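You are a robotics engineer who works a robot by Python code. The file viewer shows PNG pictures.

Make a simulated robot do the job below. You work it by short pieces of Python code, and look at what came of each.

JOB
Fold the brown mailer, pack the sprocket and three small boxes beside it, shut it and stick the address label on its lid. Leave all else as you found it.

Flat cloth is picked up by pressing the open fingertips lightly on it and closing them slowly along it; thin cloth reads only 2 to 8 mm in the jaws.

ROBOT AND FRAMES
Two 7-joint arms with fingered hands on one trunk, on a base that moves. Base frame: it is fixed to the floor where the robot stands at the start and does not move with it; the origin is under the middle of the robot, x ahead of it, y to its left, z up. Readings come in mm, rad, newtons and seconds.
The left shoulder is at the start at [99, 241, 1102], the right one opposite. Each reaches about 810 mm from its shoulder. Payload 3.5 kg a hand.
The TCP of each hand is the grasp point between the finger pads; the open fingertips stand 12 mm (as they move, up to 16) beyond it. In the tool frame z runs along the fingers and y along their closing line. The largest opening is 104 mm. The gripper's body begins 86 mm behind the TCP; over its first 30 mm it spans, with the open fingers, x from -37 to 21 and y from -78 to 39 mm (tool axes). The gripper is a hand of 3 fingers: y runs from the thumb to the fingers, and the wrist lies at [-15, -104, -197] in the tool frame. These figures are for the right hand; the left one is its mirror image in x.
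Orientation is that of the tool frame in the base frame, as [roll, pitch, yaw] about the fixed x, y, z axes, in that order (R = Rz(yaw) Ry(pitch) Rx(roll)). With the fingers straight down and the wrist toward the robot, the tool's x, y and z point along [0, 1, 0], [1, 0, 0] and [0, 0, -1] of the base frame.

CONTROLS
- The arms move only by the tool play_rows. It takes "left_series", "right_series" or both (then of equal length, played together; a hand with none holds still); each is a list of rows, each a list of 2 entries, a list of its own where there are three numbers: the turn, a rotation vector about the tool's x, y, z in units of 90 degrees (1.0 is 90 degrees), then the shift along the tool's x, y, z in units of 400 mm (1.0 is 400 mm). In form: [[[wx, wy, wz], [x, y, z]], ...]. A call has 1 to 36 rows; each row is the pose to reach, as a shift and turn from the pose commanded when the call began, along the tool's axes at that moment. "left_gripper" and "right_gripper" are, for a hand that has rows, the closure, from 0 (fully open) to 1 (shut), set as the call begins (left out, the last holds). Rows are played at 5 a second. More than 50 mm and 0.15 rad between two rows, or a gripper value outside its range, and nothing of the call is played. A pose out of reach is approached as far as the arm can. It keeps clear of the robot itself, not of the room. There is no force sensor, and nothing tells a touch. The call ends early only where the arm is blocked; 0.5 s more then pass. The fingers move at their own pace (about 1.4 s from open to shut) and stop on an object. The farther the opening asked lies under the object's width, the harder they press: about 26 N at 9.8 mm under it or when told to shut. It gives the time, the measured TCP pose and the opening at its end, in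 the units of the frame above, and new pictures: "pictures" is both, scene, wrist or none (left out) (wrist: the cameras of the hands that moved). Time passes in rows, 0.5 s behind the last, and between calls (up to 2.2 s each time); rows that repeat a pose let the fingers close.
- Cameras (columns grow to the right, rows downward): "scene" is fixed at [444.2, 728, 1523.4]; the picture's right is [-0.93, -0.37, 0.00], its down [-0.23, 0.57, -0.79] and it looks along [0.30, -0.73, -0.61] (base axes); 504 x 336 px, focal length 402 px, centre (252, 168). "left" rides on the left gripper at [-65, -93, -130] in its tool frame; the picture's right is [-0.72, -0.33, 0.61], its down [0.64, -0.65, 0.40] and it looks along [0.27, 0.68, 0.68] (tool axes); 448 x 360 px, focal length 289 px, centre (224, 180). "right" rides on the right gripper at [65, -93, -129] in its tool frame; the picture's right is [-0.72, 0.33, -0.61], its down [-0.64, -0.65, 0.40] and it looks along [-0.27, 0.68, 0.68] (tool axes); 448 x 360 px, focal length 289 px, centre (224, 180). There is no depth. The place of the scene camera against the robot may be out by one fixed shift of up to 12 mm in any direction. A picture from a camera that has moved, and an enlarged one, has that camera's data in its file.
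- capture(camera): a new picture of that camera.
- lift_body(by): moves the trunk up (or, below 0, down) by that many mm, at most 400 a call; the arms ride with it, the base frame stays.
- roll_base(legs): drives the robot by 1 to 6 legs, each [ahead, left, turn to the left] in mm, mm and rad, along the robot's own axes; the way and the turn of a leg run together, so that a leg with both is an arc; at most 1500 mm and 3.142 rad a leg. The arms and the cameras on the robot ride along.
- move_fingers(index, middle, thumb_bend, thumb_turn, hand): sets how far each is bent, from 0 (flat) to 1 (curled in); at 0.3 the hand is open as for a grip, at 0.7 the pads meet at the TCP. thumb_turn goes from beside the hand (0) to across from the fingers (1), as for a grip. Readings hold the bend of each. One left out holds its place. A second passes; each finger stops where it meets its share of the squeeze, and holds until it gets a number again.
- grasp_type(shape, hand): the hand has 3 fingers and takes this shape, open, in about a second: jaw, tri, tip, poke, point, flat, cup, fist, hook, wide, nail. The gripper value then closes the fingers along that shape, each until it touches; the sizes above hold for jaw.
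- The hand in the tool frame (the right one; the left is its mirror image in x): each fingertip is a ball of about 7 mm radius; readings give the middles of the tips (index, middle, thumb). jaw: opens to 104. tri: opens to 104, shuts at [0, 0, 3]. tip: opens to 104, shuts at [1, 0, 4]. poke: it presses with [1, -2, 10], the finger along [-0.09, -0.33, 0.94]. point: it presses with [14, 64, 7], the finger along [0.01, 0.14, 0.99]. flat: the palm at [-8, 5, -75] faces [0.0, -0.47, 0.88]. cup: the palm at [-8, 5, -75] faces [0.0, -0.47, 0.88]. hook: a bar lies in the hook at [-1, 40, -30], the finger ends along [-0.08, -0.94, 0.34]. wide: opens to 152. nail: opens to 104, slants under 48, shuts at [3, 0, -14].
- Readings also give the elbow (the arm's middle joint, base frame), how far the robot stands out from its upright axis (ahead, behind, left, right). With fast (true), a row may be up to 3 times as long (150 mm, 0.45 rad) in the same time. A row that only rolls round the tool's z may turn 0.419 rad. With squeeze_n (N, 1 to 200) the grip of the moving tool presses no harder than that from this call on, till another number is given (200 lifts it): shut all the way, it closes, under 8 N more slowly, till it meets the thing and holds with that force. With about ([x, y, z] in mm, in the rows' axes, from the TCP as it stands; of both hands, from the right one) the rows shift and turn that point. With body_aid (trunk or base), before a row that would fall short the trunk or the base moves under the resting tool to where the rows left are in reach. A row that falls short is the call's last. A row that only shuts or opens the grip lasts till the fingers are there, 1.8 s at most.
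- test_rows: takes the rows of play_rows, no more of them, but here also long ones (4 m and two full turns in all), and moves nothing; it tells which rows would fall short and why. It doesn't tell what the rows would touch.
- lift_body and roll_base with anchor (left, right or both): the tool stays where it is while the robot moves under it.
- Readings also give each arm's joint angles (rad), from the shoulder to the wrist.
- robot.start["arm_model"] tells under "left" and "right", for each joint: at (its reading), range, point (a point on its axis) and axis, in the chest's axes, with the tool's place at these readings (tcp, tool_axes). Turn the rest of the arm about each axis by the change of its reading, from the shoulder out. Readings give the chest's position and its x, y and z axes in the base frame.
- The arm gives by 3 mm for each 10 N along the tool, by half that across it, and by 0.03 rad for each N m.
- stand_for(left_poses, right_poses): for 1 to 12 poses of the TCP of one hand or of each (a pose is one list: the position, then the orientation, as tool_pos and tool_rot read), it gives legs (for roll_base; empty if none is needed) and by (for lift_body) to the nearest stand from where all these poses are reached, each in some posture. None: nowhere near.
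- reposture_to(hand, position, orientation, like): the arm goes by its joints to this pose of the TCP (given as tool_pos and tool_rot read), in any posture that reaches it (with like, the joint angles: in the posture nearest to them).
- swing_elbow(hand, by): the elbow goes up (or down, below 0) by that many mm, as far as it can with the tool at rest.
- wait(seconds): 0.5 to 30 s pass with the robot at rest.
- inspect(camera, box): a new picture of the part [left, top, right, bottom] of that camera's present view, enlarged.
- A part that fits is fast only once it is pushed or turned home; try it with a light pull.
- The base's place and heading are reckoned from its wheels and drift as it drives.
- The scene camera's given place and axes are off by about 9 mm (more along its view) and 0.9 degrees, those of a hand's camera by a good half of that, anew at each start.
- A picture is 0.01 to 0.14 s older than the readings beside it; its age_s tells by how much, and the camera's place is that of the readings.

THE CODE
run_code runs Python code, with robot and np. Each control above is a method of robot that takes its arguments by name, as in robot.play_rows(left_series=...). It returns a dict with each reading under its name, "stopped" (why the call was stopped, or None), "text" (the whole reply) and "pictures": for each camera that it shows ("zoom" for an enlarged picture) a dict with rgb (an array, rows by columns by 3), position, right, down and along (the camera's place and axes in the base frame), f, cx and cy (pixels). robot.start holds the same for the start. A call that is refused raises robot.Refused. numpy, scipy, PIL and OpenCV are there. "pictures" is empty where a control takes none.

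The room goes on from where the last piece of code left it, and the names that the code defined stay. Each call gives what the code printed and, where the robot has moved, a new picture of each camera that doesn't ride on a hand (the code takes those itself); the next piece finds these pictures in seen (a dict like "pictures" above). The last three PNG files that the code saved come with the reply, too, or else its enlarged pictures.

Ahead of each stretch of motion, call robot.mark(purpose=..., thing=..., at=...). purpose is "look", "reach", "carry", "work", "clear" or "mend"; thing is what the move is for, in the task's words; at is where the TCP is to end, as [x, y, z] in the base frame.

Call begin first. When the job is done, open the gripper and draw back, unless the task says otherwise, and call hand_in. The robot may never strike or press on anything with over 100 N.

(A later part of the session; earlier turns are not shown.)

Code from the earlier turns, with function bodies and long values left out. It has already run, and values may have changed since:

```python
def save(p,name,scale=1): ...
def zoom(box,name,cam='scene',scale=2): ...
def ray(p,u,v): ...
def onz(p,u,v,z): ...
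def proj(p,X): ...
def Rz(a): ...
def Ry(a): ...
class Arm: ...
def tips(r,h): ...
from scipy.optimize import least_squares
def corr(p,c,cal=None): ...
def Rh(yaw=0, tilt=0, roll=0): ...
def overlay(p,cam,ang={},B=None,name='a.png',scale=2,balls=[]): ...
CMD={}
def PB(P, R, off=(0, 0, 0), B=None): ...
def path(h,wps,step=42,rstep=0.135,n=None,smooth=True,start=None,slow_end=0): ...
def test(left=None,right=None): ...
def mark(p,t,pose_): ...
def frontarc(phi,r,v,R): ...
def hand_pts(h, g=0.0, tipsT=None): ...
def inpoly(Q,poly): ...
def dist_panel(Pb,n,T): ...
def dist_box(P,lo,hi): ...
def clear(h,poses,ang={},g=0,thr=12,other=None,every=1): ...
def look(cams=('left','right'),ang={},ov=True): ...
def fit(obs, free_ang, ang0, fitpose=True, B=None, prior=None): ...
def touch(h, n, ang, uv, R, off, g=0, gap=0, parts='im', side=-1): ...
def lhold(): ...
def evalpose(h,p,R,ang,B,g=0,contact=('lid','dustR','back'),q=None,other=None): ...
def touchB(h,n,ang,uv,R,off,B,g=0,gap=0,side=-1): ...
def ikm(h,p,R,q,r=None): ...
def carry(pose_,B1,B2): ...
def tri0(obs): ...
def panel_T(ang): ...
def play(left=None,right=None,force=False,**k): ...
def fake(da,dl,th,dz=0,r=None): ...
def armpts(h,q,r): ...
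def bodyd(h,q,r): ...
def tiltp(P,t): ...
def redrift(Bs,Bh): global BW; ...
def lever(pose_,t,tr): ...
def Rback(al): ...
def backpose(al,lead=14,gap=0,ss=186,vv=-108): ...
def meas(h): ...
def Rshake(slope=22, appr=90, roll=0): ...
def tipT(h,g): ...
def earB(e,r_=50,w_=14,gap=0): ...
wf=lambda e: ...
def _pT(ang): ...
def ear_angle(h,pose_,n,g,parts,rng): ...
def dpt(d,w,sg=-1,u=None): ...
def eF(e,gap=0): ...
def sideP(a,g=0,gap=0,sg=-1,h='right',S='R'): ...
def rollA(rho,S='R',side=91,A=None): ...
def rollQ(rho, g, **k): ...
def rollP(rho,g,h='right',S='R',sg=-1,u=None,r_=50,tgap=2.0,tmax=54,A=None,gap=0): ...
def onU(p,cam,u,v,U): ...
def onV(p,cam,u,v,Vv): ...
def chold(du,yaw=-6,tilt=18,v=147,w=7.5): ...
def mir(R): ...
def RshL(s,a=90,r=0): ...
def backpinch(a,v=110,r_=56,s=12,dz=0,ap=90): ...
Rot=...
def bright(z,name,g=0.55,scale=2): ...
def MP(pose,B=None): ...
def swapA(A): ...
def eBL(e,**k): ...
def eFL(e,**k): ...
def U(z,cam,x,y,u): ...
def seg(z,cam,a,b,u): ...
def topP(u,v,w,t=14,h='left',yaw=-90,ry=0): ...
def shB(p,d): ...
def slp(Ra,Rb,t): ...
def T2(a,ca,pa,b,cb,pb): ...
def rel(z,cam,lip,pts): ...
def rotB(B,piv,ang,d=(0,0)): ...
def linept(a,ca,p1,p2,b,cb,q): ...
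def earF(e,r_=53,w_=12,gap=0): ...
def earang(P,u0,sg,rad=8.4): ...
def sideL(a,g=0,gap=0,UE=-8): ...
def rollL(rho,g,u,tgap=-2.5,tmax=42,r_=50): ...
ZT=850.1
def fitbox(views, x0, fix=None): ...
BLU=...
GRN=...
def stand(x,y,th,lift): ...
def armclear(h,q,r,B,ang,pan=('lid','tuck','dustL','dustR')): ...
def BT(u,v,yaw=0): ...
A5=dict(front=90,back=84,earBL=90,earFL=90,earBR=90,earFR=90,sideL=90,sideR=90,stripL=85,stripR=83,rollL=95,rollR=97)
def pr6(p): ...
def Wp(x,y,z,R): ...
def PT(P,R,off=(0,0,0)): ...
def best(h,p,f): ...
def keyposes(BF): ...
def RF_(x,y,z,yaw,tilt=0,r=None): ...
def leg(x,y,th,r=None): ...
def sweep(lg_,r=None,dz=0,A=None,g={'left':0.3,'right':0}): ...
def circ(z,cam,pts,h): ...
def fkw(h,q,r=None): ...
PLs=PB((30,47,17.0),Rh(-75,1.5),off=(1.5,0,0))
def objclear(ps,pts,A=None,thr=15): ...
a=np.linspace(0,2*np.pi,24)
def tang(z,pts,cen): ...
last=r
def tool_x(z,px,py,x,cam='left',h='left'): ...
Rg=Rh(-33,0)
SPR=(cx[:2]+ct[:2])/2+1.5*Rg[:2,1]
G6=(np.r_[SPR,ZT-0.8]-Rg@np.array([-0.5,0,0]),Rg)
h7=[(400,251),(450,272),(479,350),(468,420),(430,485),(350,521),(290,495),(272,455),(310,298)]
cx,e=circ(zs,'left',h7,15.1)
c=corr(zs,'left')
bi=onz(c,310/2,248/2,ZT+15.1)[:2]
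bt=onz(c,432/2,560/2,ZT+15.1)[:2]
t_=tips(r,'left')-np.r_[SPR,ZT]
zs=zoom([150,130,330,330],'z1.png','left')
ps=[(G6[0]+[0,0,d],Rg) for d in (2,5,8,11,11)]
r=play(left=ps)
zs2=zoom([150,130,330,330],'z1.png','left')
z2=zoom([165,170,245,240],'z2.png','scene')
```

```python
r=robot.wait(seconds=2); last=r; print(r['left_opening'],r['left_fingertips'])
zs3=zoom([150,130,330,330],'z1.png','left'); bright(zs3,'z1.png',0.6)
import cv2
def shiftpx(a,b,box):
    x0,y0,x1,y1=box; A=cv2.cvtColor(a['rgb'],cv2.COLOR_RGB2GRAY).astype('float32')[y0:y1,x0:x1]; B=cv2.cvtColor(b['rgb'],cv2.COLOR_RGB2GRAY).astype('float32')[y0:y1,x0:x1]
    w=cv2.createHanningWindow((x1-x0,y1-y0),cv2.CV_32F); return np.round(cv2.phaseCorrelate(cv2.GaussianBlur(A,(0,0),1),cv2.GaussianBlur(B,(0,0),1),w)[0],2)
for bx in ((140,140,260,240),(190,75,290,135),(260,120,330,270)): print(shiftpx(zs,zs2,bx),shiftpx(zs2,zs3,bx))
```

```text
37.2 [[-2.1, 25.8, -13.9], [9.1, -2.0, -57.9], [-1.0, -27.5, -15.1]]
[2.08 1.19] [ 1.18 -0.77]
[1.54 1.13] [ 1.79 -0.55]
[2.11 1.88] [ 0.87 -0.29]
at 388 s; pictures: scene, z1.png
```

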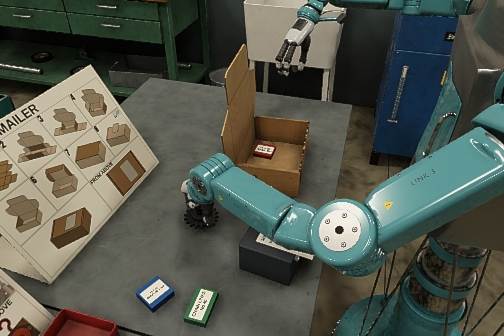

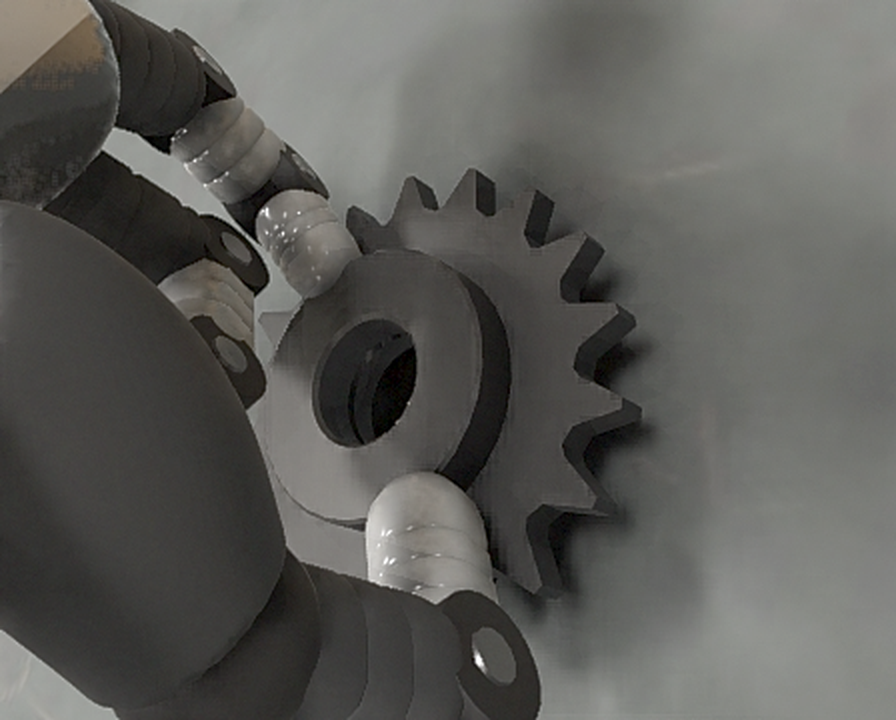

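```python
off=(-1.3,-1,0)
PLs=PB((29,33,1.0),Rh(-73,0),off=off)
mark('carry','sprocket',PLs)
wps=[PB((122,246,55),Rh(-46,0)),PB((78,250,92),Rh(-54,0)),PB((15,205,102),Rh(-64,0)),PB((10,120,102),Rh(-70,0)),PB((20,40,95),Rh(-73,0)),PB((26,33,45),Rh(-73,0),off=off),PLs]
psL=path('left',wps,step=30,slow_end=60); test(left=psL); clear('left',psL,A5,g=0.45,thr=14,other=([CMD['right']],0.36))
objclear(psL,np.c_[-1.3+40*np.cos(a),-1+40*np.sin(a),0*a+1],thr=15)
objclear(psL,np.array([[0,-68,-30.],[0,-62,-22],[-10,-62,-30],[10,-62,-30]]),thr=15); print(len(psL))
```

```text
TEST 17 0 every row is in reach
left fingertips at the last pose, as now bent (base frame): [[739.0, -93.0, 868.0], [737.0, -63.0, 912.0], [717.0, -45.0, 869.0]]
l 10 ['stripL/t 13', 'rollL/t 13']
l 14 ['base/m 14']
l 15 ['base/m -0', 'back/m 13', 'table/m 3']
l 16 ['base/t -8', 'back/m 12', 'table/m -7']
obj 13 ['back 14']
obj 14 ['back 10']
obj 15 ['base 10', 'back 8', 'table 12']
obj 16 ['base 0', 'back 6', 'table 3']
obj 13 ['rollL 14']
obj 14 ['rollL 14']
obj 15 ['rollL 14']
obj 16 ['rollL 14']
17
at 388 s; pictures: scene
```

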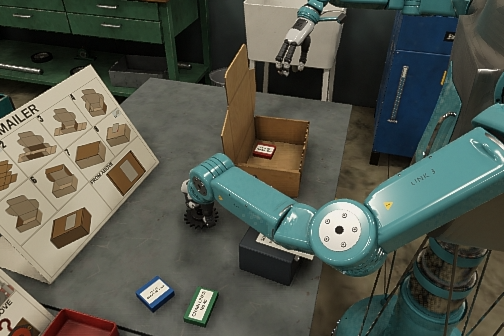

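```python
st=(CMD['left'][0]+[-2,1,10],Rh(-34,0))
psL=[st]+path('left',wps,step=30,slow_end=60,start=st)
r=play(left=psL,pictures='wrist'); print(r['left_fingertips'])
overlay(r['pictures']['left'],'left',A5,name='l.png')
p=robot.capture(camera='right')['pictures']['right']; overlay(p,'right',A5,name='r.png')
```

```text
left n 18 tcpB [31.01 31.45 -0.2 ] errB [ 0.47 -0.98 -1.2 ] rot err 0.004 open 37.2 tipsB [[36.6, 6.2, 13.8], [39.0, 36.2, 57.7], [21.9, 57.5, 14.8]] q [0.953, 0.129, -1.168, 1.143, 1.051, -0.895, -0.372]
[[-2.1, 25.8, -13.9], [9.1, -2.0, -57.9], [-1.0, -27.5, -15.1]]
at 392 s; pictures: scene, l.png, r.png
```

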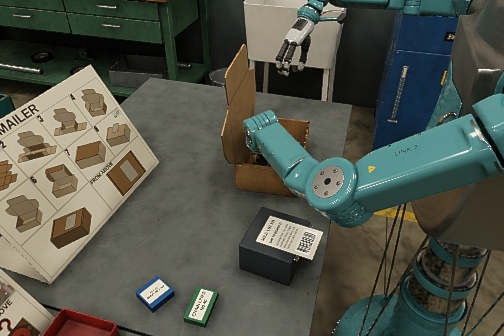

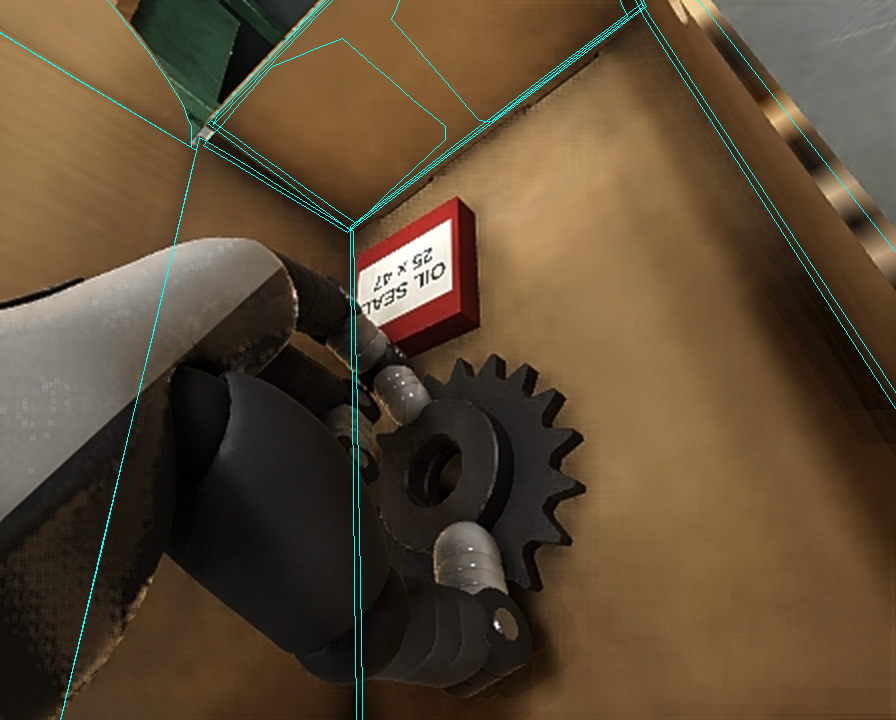

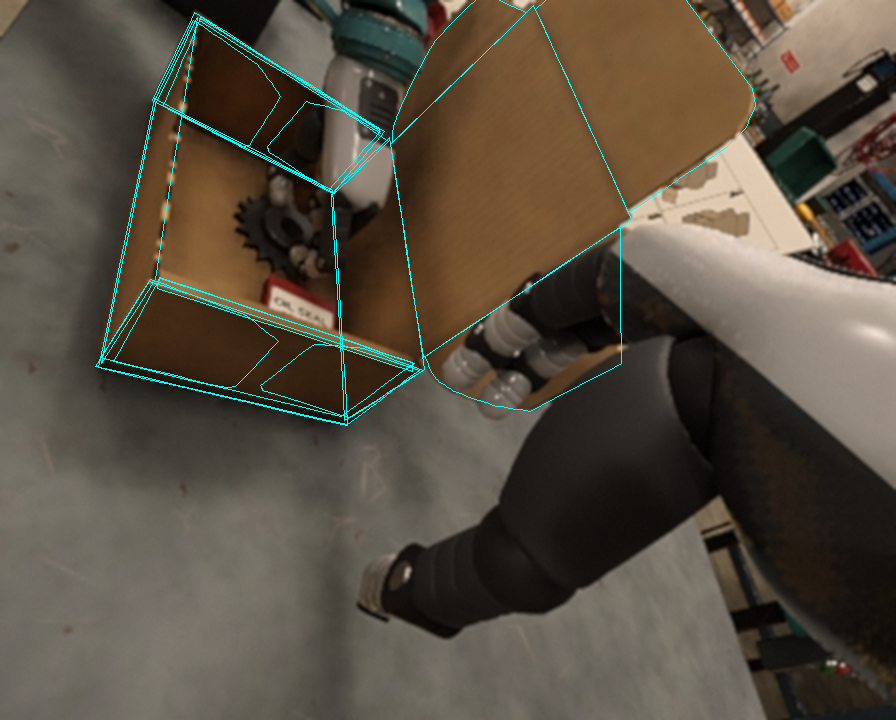

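```python
mark('clear','sprocket',PB((20,38,95),Rh(-73,0)))
r=play(left=[shB(PLs,(0,0,-1))]*2,lg=1-47/104)
Rgr=Rh(GRN[2]-90,0); GG=(np.array([GRN[0],GRN[1],ZT+13]),Rgr); PG=(GG[0]+[0,0,65],Rgr)
up=PB((18,42,95),Rh(-75,0))
psL=path('left',[PB((27,33,30),Rh(-73,0),off=off),up],step=35); r=play(left=psL)
mark('reach','small green box',GG)
psL=path('left',[PB((8,150,115),Rh(-82,0)),PB((30,380,112),Rh(-92,0)),PG]); test(left=psL); clear('left',psL,A5,g=0.45,thr=25)
```

```text
left n 2 tcpB [30.37 31.86  0.3 ] errB [-0.17 -0.56  0.3 ] rot err 0.006 open 44.0 tipsB [[36.7, 3.9, 14.5], [38.3, 36.7, 58.2], [21.7, 61.2, 15.1]] q [0.951, 0.127, -1.168, 1.141, 1.051, -0.892, -0.375]
left n 3 tcpB [15.23 42.45 94.5 ] errB [-2.77  0.45 -0.5 ] rot err 0.003 open 47.6 tipsB [[21.1, 13.9, 108.5], [23.4, 49.4, 142.5], [7.9, 71.9, 108.2]] q [1.045, 0.232, -1.112, 1.449, 1.073, -1.114, -0.218]
TEST 11 0 every row is in reach
left fingertips at the last pose, as now bent (base frame): [[690.0, 330.0, 941.0], [697.0, 365.0, 975.0], [685.0, 390.0, 941.0]]
l 0 ['sideL/t 18', 'stripL/t 16', 'rollL/t 18']
at 394 s; pictures: scene
```

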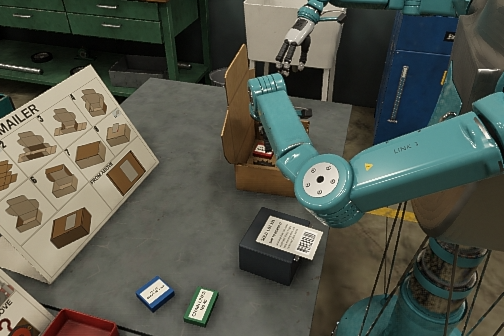

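```python
r=play(left=psL,lg=0.1)
r=robot.grasp_type(shape='jaw',hand='left'); last=r; print(r['left_fingertips'],r['left_opening'],r['left_elbow'])
p=robot.capture(camera='left')['pictures']['left']; save(p,'l.png',2)
def cornerspx(z,cam,X):
    c=corr(z,cam); return [((sx,sy,t),(2*proj(c,np.array([X[0],X[1],ZT])+Rz(X[2])@[sx*X[3]/2,sy*X[4]/2,X[5]*t])).round().tolist()) for t in (1,0) for sx in(-1,1) for sy in (-1,1)]
u0=proj(corr(p,'left'),np.r_[GRN[:2],ZT+6]); z=zoom([int(u0[0]-80),int(u0[1]-70),int(u0[0]+80),int(u0[1]+70)],'z1.png','left'); print(cornerspx(z,'left',GRN))
z2=zoom([215,105,325,200],'z2.png','scene')
```

```text
left n 11 tcpB [ 64.08 462.2   75.  ] errB [ 2.66  0.47 -0.3 ] rot err 0.007 open 93.6 tipsB [[59.6, 408.4, 70.9], [74.0, 466.3, 123.0], [68.6, 517.1, 71.4]] q [1.012, 0.841, -0.846, 0.949, 1.766, -1.52, -1.621]
[[-5.9, 57.1, 2.2], [11.7, 51.2, 5.0], [0.2, -58.9, 2.6]] 95.3 [421.3, 412.9, 1156.6]
[((-1, -1, 1), [428.0, 97.0]), ((-1, 1, 1), [682.0, 491.0]), ((1, -1, 1), [237.0, 250.0]), ((1, 1, 1), [431.0, 659.0]), ((-1, -1, 0), [466.0, 122.0]), ((-1, 1, 0), [717.0, 505.0]), ((1, -1, 0), [280.0, 269.0]), ((1, 1, 0), [475.0, 665.0])]
at 398 s; pictures: scene, l.png, z1.png, z2.png
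```

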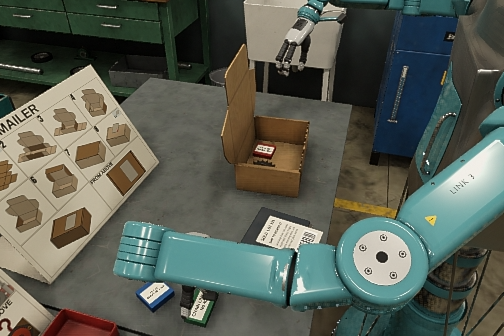

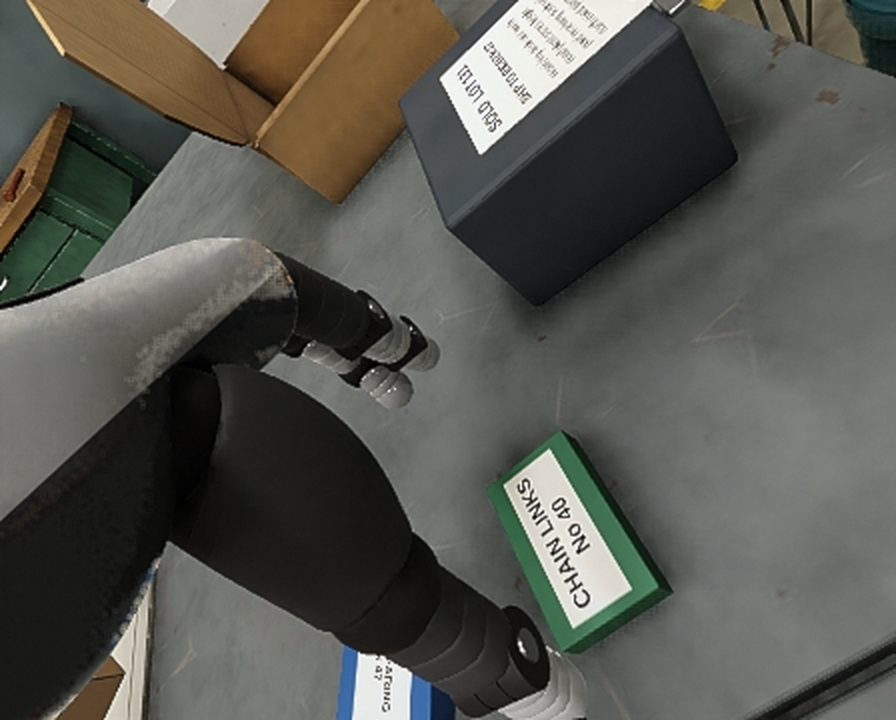

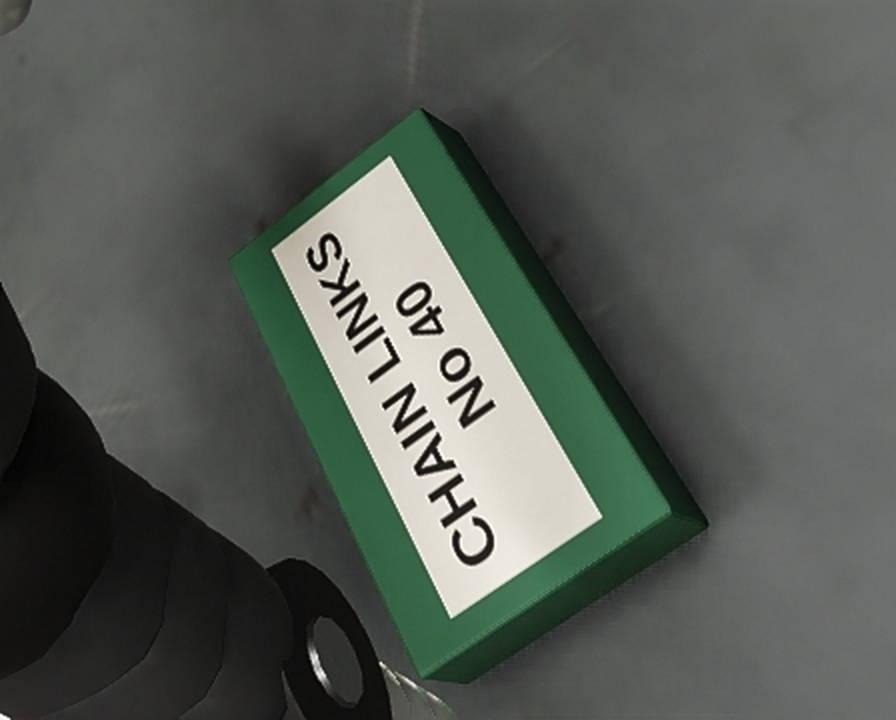

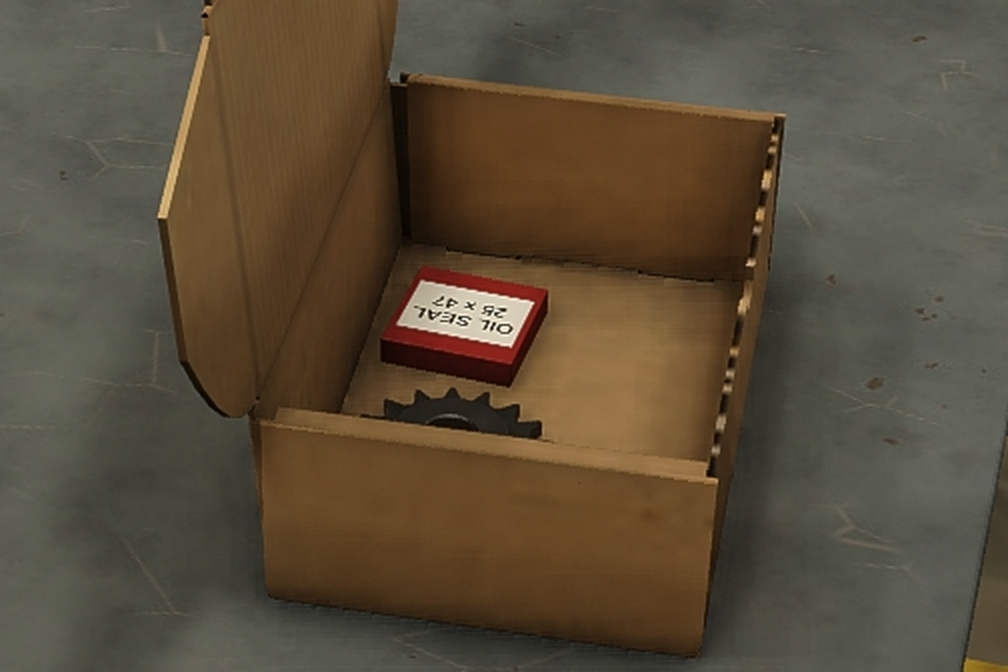

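```python
G_=fitbox([(z,'left',[(420,107,-1,-1,1),(672,511,-1,1,1),(229,262,1,-1,1),(421,679,1,1,1),(459,133,-1,-1,0),(709,524,-1,1,0),(467,684,1,1,0)])],GRN)
for ln in (0,-4):
    P_=PB((-36,35,12.5),Ry(ln)@Rh(-90,0)); print(ln,best('left',P_,last)); clear('left',[P_,shB(P_,(0,0,40)),shB(P_,(0,0,80))],A5,g=0.2,thr=16)
```

```text
[690.5 361.    5.4  41.7  69.7  13.1] res 0.17
0 (np.float64(0.6180912068480018), np.float64(389.23234791644956), array([ 0.94,  0.22, -1.23,  1.38,  1.18, -0.99, -0.53]))
l 0 ['base/m 2', 'table/m 5']
-4 (np.float64(0.6393005132303962), np.float64(386.5825905072333), array([ 0.93,  0.24, -1.25,  1.44,  1.09, -0.96, -0.49]))
l 0 ['base/i 2', 'front/i 14', 'table/i 4']
at 398 s; pictures: none, as the robot has not moved
```

```python
GRN=G_.copy(); Rgr=Rh(GRN[2]-90,0.5)
GG=(np.array([GRN[0],GRN[1],ZT+13.0])-Rgr@np.array([1.5,-1,0]),Rgr)
mark('reach','small green box',GG)
ps=path('left',[(GG[0]+[0,0,20],Rgr),GG],step=30,slow_end=25); r=play(left=ps,lg=0.12); print(tips(r,'left')-[GRN[0],GRN[1],ZT])
r=play(left=[GG]*3,lg=1,squeeze_n=10,pictures='wrist'); print(tips(r,'left')-[GRN[0],GRN[1],ZT]); save(r['pictures']['left'],'l.png',2)
```

```text
left n 3 tcpB [ 61.53 463.85  11.5 ] errB [-0.64  2.11  1.19] rot err 0.007 open 93.0 tipsB [[51.6, 416.1, 5.5], [68.0, 410.5, 8.2], [65.8, 517.5, 7.3]] q [0.972, 0.723, -0.846, 0.707, 1.733, -1.468, -1.813]
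[[ -4.19 -47.89   8.19]
 [ 12.91 -50.67  10.89]
 [ -7.2   54.47  10.02]]
left n 3 tcpB [ 61.57 463.54  11.8 ] errB [-0.59  1.79  1.49] rot err 0.007 open 70.9 tipsB [[51.6, 419.3, 6.3], [69.0, 421.3, 8.5], [63.1, 501.3, 7.6]] q [0.972, 0.724, -0.846, 0.71, 1.733, -1.466, -1.812]
[[ -4.7  -44.73   9.05]
 [ 12.14 -39.9   11.16]
 [ -7.08  38.01  10.32]]
at 401 s; pictures: scene, l.png
```

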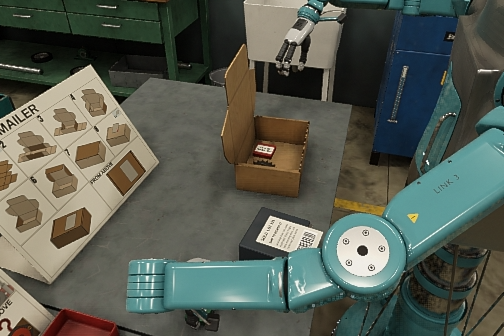

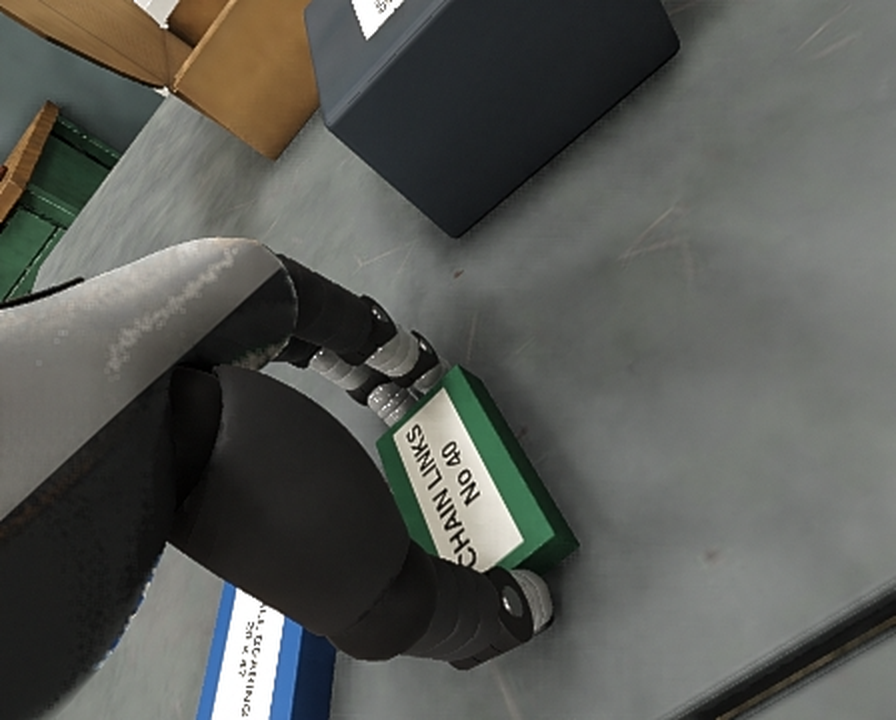

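```python
PLg=PB((-36,35,14.3),Rh(-90,0.5),off=(2.5,-1,0))
mark('carry','small green box',PLg)
ps=[(GG[0]+[0,0,d],Rgr) for d in (2,4,8,16)]
r=play(left=ps,pictures='wrist'); print(r['left_fingertips'],r['left_bend']); save(r['pictures']['left'],'l.png',2)
```

```text
left n 4 tcpB [ 62.01 462.55  24.8 ] errB [-0.15  0.81 -1.51] rot err 0.007 open 71.8 tipsB [[52.0, 418.3, 19.3], [69.5, 420.3, 21.4], [63.6, 500.3, 20.7]] q [0.97, 0.756, -0.836, 0.782, 1.735, -1.48, -1.761]
[[-6.4, 44.8, 6.0], [10.8, 41.5, 3.9], [-1.5, -37.8, 3.7]] [0.39, 0.43, 0.46, 0.99]
at 402 s; pictures: scene, l.png
```

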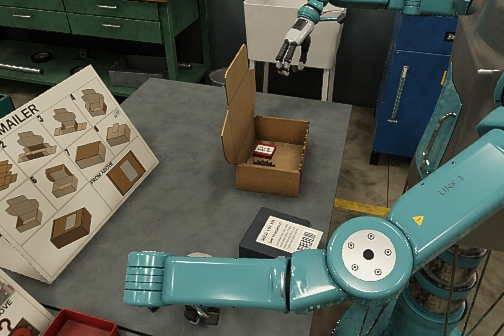

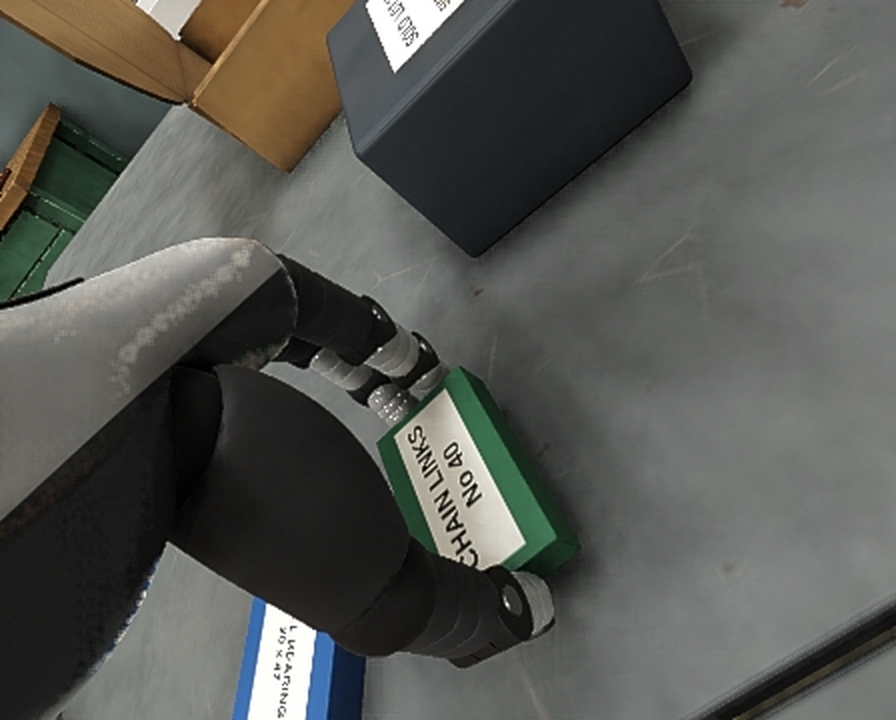

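```python
z=zoom([170,165,310,305],'z1.png','left')
print(cornerspx(z,'left',GRN))
```

```text
[((-1, -1, 1), [469.0, 135.0]), ((-1, 1, 1), [721.0, 584.0]), ((1, -1, 1), [257.0, 321.0]), ((1, 1, 1), [431.0, 794.0]), ((-1, -1, 0), [522.0, 170.0]), ((-1, 1, 0), [776.0, 605.0]), ((1, -1, 0), [316.0, 347.0]), ((1, 1, 0), [497.0, 803.0])]
at 402 s; pictures: z1.png
```

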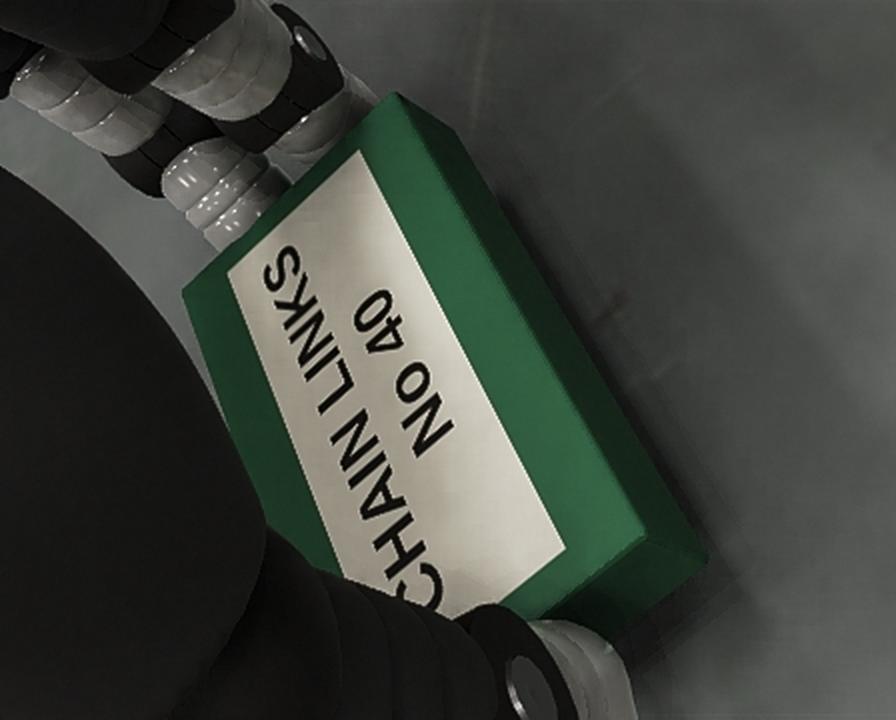

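```python
def inhand(z,h,pts,dims,x0):
    p,R=meas(h); c=corr(z,h)
    def f(x):
        r=[]; Rb=Rot.from_rotvec(np.radians(x[3:])).as_matrix()@Rz(x0[2])
        for px,py,sx,sy,t in pts:
            X=x[:3]+Rb@np.array([sx*dims[0]/2,sy*dims[1]/2,t*dims[2]]); o,d=ray(c,px/2,py/2); e=(X-o)-d*((X-o)@d); r+=[e@c['right'],e@c['down']]
        return r
    s=least_squares(f,np.r_[x0[0],x0[1],p[2]-13,0,0,0]); print('bottom centre in tool',(s.x[:3]-p)@R,'rot',s.x[3:],'res',np.abs(s.fun).max()); return (s.x[:3]-p)@R
ih=inhand(z,'left',[(395,91,-1,-1,1),(646,535,-1,1,1),(182,291,1,-1,1),(456,132,-1,-1,0),(710,560,-1,1,0)],GRN[3:],GRN)
```

```text
bottom centre in tool [ 1.91  0.85 13.05] rot [ 1.14 -0.24  1.64] res 0.18605096897316695
at 402 s; pictures: none, as the robot has not moved
```

```python
PLg=PB((-36,34,13.6),Rh(-91.3,0.5),off=(1.9,0.8,0))
wps=[PB((58,455,80),Rh(-94,0.5)),PB((35,385,118),Rh(-93,0.5)),PB((-20,130,118),Rh(-92,0.5)),PB((-34,38,105),Rh(-91.3,0.5)),shB(PLg,(0,0,40)),PLg]
psL=path('left',wps,step=40,slow_end=50); test(left=psL); clear('left',psL,A5,g=0.3,thr=16,other=([CMD['right']],0.36))
objclear(psL,np.array([[1.9+sx*21,0.8+sy*35,14.] for sx in (-1,0,1) for sy in (-1,0,1)]),thr=16); print(len(psL))
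```

```text
TEST 16 0 every row is in reach
left fingertips at the last pose, as now bent (base frame): [[662.0, -124.0, 861.0], [679.0, -118.0, 863.0], [655.0, -41.0, 863.0]]
l 14 ['base/m 15']
l 15 ['base/m 3', 'table/m 6']
obj 14 ['base 11', 'table 14']
obj 15 ['base 0', 'table 2']
16
at 402 s; pictures: scene
```

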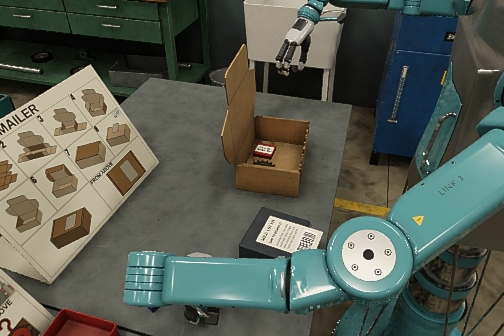

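```python
mark('carry','small green box',PLg)
r=play(left=psL,pictures='wrist'); print(r['left_fingertips'])
overlay(r['pictures']['left'],'left',A5,name='l.png')
p=robot.capture(camera='right')['pictures']['right']; save(p,'r.png',2)
```

```text
left n 16 tcpB [-39.63  35.95  15.2 ] errB [-1.75  1.11  1.61] rot err 0.006 open 71.3 tipsB [[-47.1, -8.8, 9.8], [-29.8, -5.8, 11.8], [-38.8, 73.8, 11.9]] q [0.918, 0.218, -1.194, 1.386, 1.182, -1.012, -0.578]
[[-6.4, 44.8, 6.0], [10.8, 41.5, 3.9], [0.0, -37.9, 2.8]]
at 406 s; pictures: scene, l.png, r.png
```

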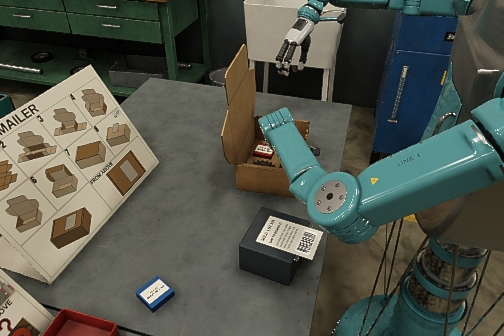

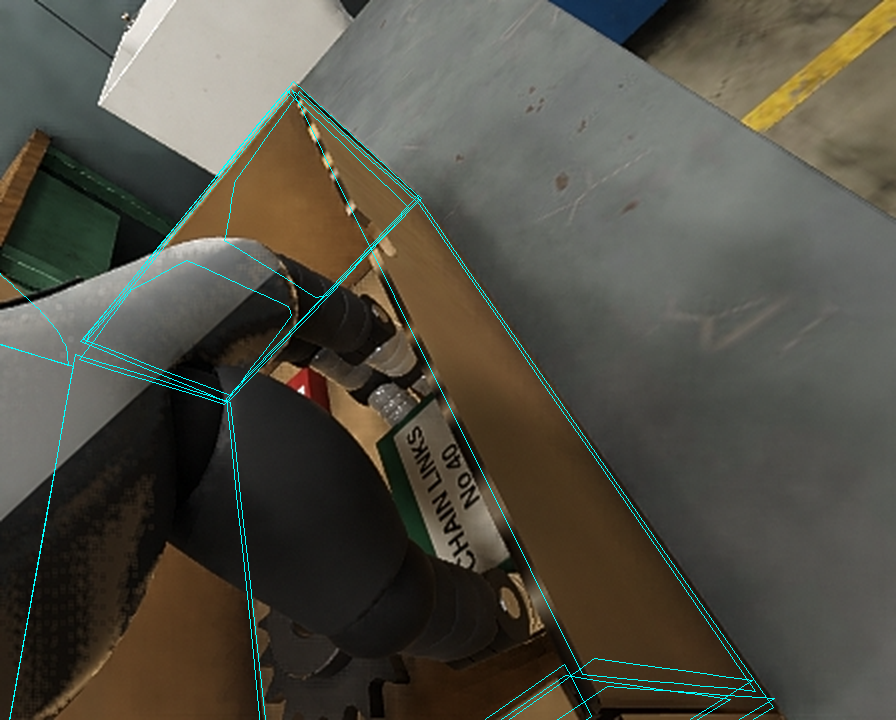

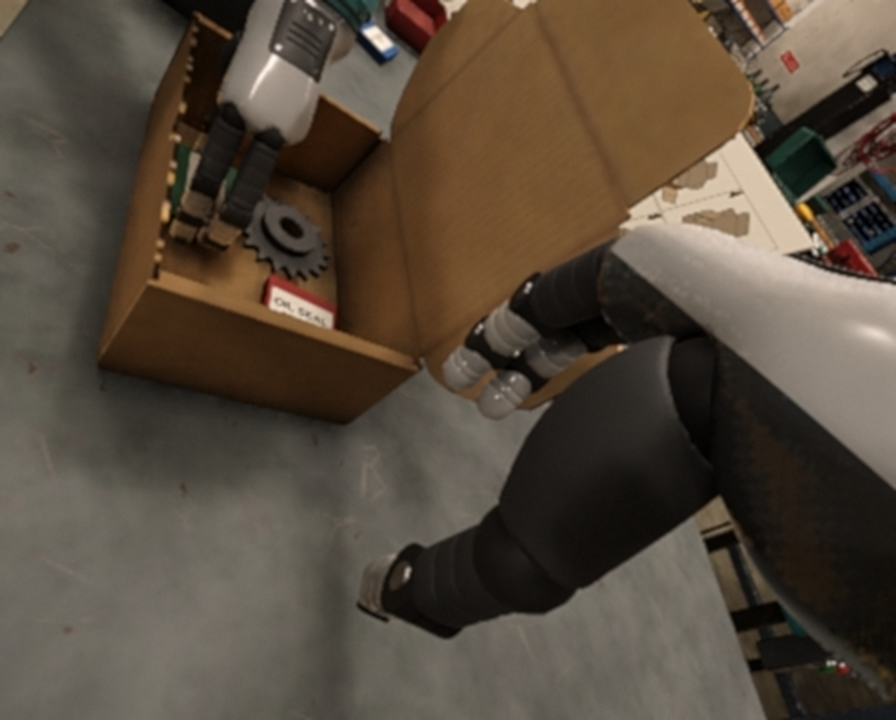

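```python
up=PB((-32,38,105),Rh(-88,0.5))
mark('clear','small green box',up)
r=play(left=[PLg],lg=0.2)
r=play(left=path('left',[shB(PLg,(0,0,35)),up],step=35))
Rb=Rh(BLU[2],0.5); GB=(np.array([BLU[0],BLU[1],ZT+14.5]),Rb); PBl=(GB[0]+[-5,0,60],Rb)
mark('reach','small blue box',GB)
psL=path('left',[PB((-10,170,118),Rh(-72,1)),PB((80,380,108),Rh(-42,1)),PBl]); test(left=psL); clear('left',psL,A5,g=0.2,thr=18)
r=play(left=psL,lg=0.22,pictures='wrist'); print(r['left_fingertips'],r['left_bend'])
p=r['pictures']['left']; save(p,'l.png',2)
u0=proj(corr(p,'left'),np.r_[BLU[:2],ZT+6]); z=zoom([int(u0[0]-80),int(u0[1]-70),int(u0[0]+80),int(u0[1]+70)],'z1.png','left'); print(cornerspx(z,'left',BLU))
p=robot.capture(camera='right')['pictures']['right']; save(p,'r.png',2)
```

```text
left n 1 tcpB [-38.68  36.2   13.5 ] errB [-0.8   1.35 -0.09] rot err 0.006 open 84.8 tipsB [[-45.7, -13.8, 10.6], [-28.4, -11.9, 10.8], [-37.1, 85.0, 9.7]] q [0.918, 0.218, -1.194, 1.386, 1.182, -1.012, -0.578]
left n 3 tcpB [-30.98  38.54 105.  ] errB [1.02 0.54 0.  ] rot err 0.008 open 84.6 tipsB [[-35.3, -10.3, 101.6], [-18.0, -8.9, 102.5], [-32.2, 87.4, 101.1]] q [1.044, 0.265, -1.145, 1.569, 1.196, -1.15, -0.361]
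TEST 12 0 every row is in reach
left fingertips at the last pose, as now bent (base frame): [[820.0, 346.0, 920.0], [826.0, 362.0, 920.0], [731.0, 386.0, 920.0]]
left n 12 tcpB [152.39 455.4   71.3 ] errB [ 1.89 -0.22 -0.5 ] rot err 0.006 open 80.5 tipsB [[191.4, 425.8, 67.8], [199.0, 441.0, 68.0], [110.4, 480.4, 67.6]] q [0.913, 0.866, -0.813, 1.187, 1.319, -0.906, -0.361]
[[-5.9, 48.6, 4.1], [11.1, 47.5, 3.8], [0.4, -48.9, 3.1]] [0.39, 0.39, 0.39, 0.99]
[((-1, -1, 1), [663.0, 399.0]), ((-1, 1, 1), [365.0, 609.0]), ((1, -1, 1), [475.0, 111.0]), ((1, 1, 1), [231.0, 306.0]), ((-1, -1, 0), [706.0, 421.0]), ((-1, 1, 0), [418.0, 619.0]), ((1, -1, 0), [519.0, 142.0]), ((1, 1, 0), [282.0, 327.0])]
at 411 s; pictures: scene, l.png, z1.png, r.png
```

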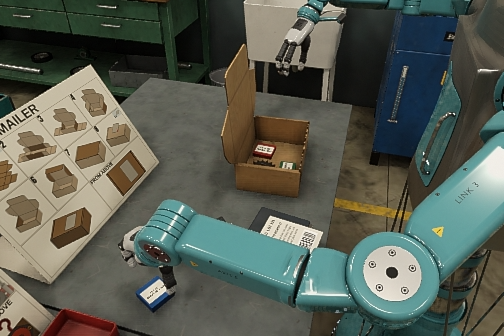

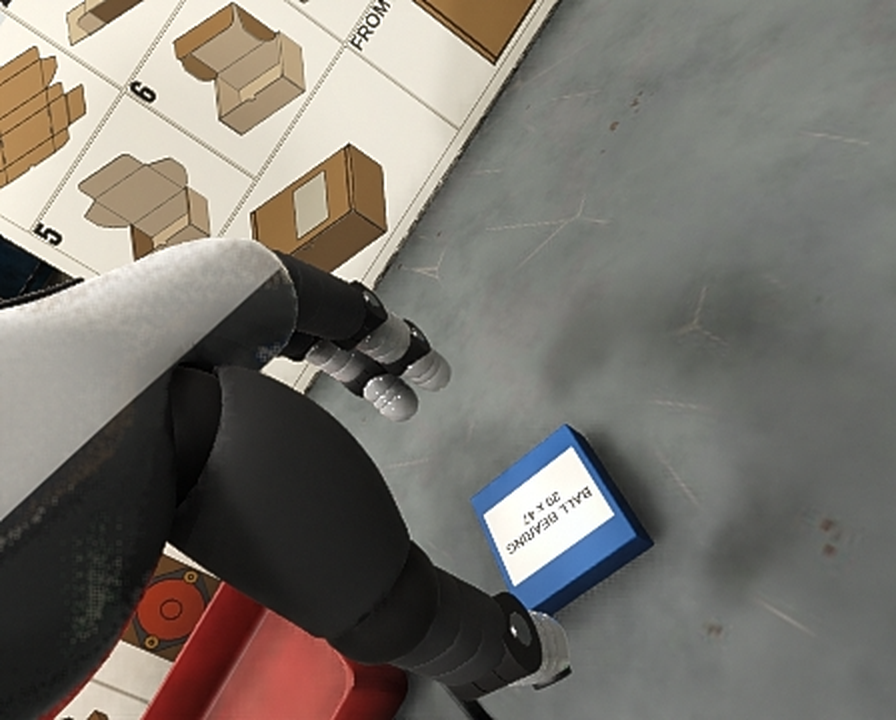

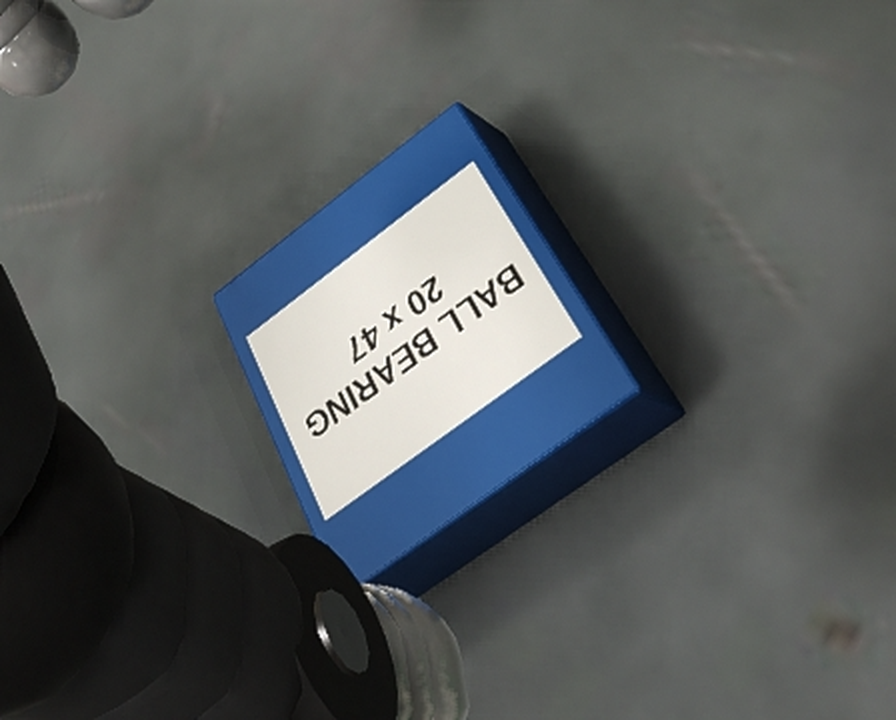

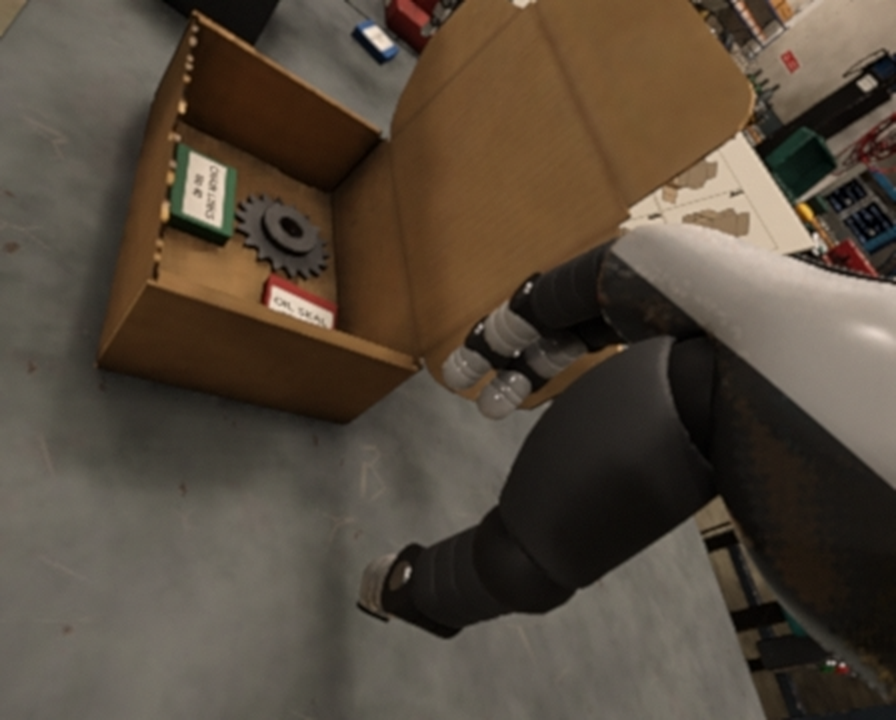

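```python
BLU=fitbox([(z,'left',[(639,389,-1,-1,1),(458,101,1,-1,1),(214,298,1,1,1),(685,412,-1,-1,0),(506,135,1,-1,0)])],BLU)
Rb=Rh(BLU[2],0.5); GB=(np.array([BLU[0],BLU[1],ZT+15.0])-Rb@np.array([1.5,-1,0]),Rb)
mark('reach','small blue box',GB)
ps=path('left',[(GB[0]+[0,0,20],Rb),GB],step=30,slow_end=25); r=play(left=ps,lg=0.3); print(tips(r,'left')-[BLU[0],BLU[1],ZT])
r=play(left=[GB]*3,lg=1,squeeze_n=10,pictures='wrist'); print(tips(r,'left')-[BLU[0],BLU[1],ZT]); save(r['pictures']['left'],'l.png',2)
z=zoom([170,165,310,305],'z1.png','left'); print(cornerspx(z,'left',BLU))
```

```text
[785.3 369.2 -21.   51.1  51.7  15.7] res 0.24
left n 3 tcpB [161.69 452.19  10.3 ] errB [ 3.03 -0.91 -2.01] rot err 0.004 open 72.3 tipsB [[195.1, 425.6, 6.2], [204.0, 439.4, 6.6], [124.5, 474.5, 7.2]] q [0.878, 0.74, -0.806, 0.963, 1.353, -0.81, -0.543]
[[ 40.97 -22.79   8.93]
 [ 47.43  -7.7    9.25]
 [-36.85  13.63   9.85]]
left n 3 tcpB [161.56 452.62  10.6 ] errB [ 2.9  -0.48 -1.71] rot err 0.004 open 45.8 tipsB [[181.7, 433.7, 6.3], [191.4, 447.6, 7.6], [131.7, 471.3, 7.1]] q [0.878, 0.742, -0.806, 0.967, 1.351, -0.81, -0.541]
[[ 26.33 -17.04   9.03]
 [ 33.61  -1.73  10.27]
 [-29.28  11.68   9.76]]
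[((-1, -1, 1), [671.0, 467.0]), ((-1, 1, 1), [300.0, 745.0]), ((1, -1, 1), [475.0, 120.0]), ((1, 1, 1), [186.0, 372.0]), ((-1, -1, 0), [743.0, 502.0]), ((-1, 1, 0), [389.0, 759.0]), ((1, -1, 0), [545.0, 167.0]), ((1, 1, 0), [265.0, 403.0])]
at 414 s; pictures: scene, l.png, z1.png
```

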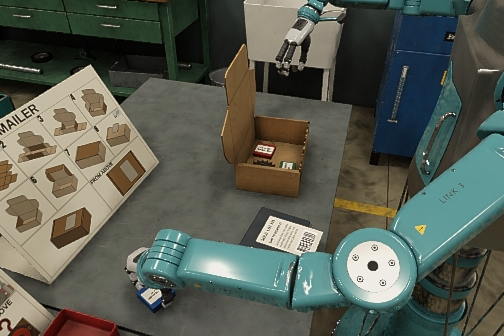

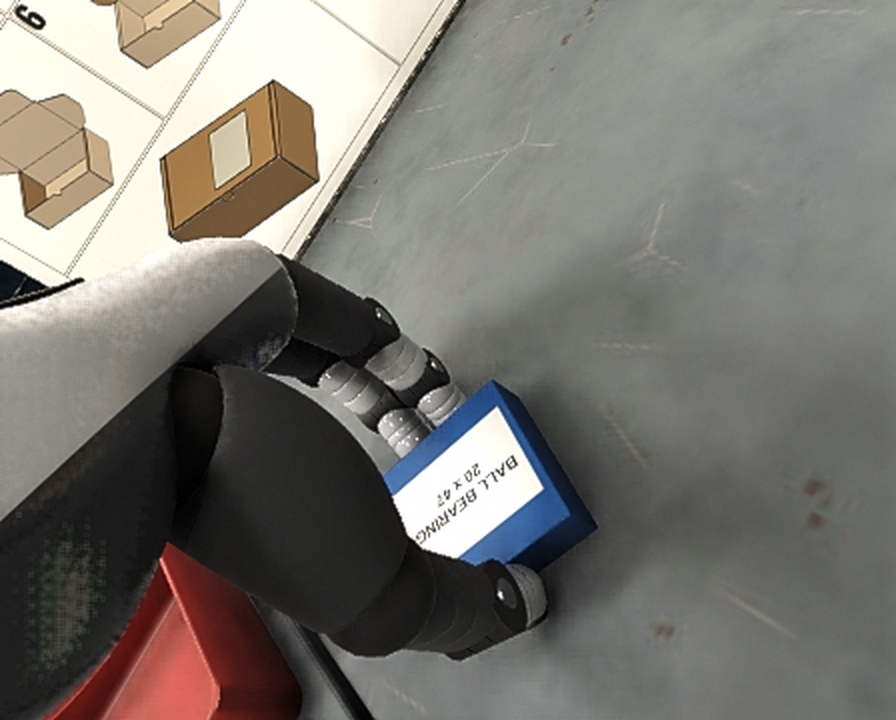

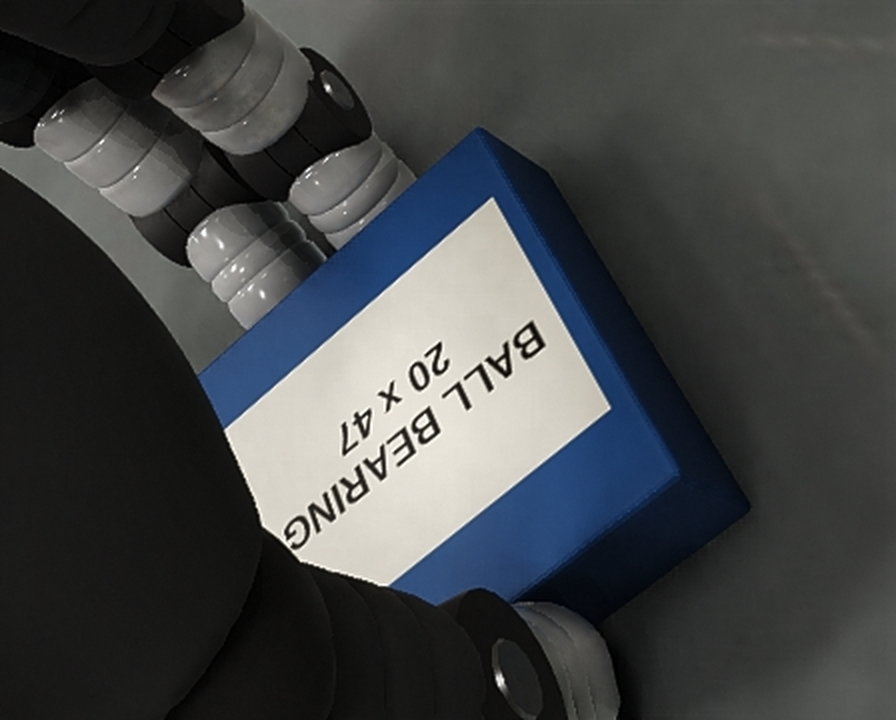

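```python
p,R=meas('left'); offb=(np.r_[BLU[:2],ZT]-p)@R+[0,-0.7,0]; print(offb)
PLb=PB((-24,-51,0.3),Rh(-89,0.5),off=offb)
wps=[(GB[0]+[-5,-3,45],Rh(BLU[2]-3,0.5)),PB((100,375,112),Rh(-48,0.5)),PB((-5,170,120),Rh(-72,0.5)),PB((-22,-40,112),Rh(-88,0.5)),shB(PLb,(0,0,45)),PLb]
st=(GB[0]+[0,0,10],Rb)
psL=[st]+path('left',wps,step=42,slow_end=50,start=st); test(left=psL); clear('left',psL,A5,g=0.5,thr=14,other=([CMD['right']],0.36))
objclear(psL,np.array([[offb[0]+sx*26,offb[1]+sy*26,14.] for sx in (-1,0,1) for sy in (-1,0,1)]),thr=16); print(len(psL))
clear('left',[PLb],A5,g=0.42,thr=14)
```

```text
[ 0.42 -4.61 13.25]
TEST 19 0 every row is in reach
left fingertips at the last pose, as now bent (base frame): [[689.0, -193.0, 863.0], [706.0, -189.0, 863.0], [684.0, -130.0, 863.0]]
l 16 ['earFR/m 9', 'sideR/m 8', 'stripR/m 3', 'rollR/m 2']
l 17 ['earFR/m 2', 'sideR/m 5', 'stripR/m 4', 'rollR/m -1']
l 18 ['base/m 3', 'earBR/m 14', 'earFR/m 1', 'sideR/m 5', 'stripR/m 8', 'rollR/m -1', 'table/m 6']
obj 0 ['table 11']
obj 17 ['base 11', 'table 14']
obj 18 ['base 0', 'table 2']
19
l 0 ['base/m 3', 'earBR/m 13', 'earFR/m -1', 'sideR/m 3', 'stripR/m 6', 'rollR/m -3', 'table/m 6']
at 414 s; pictures: scene
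```

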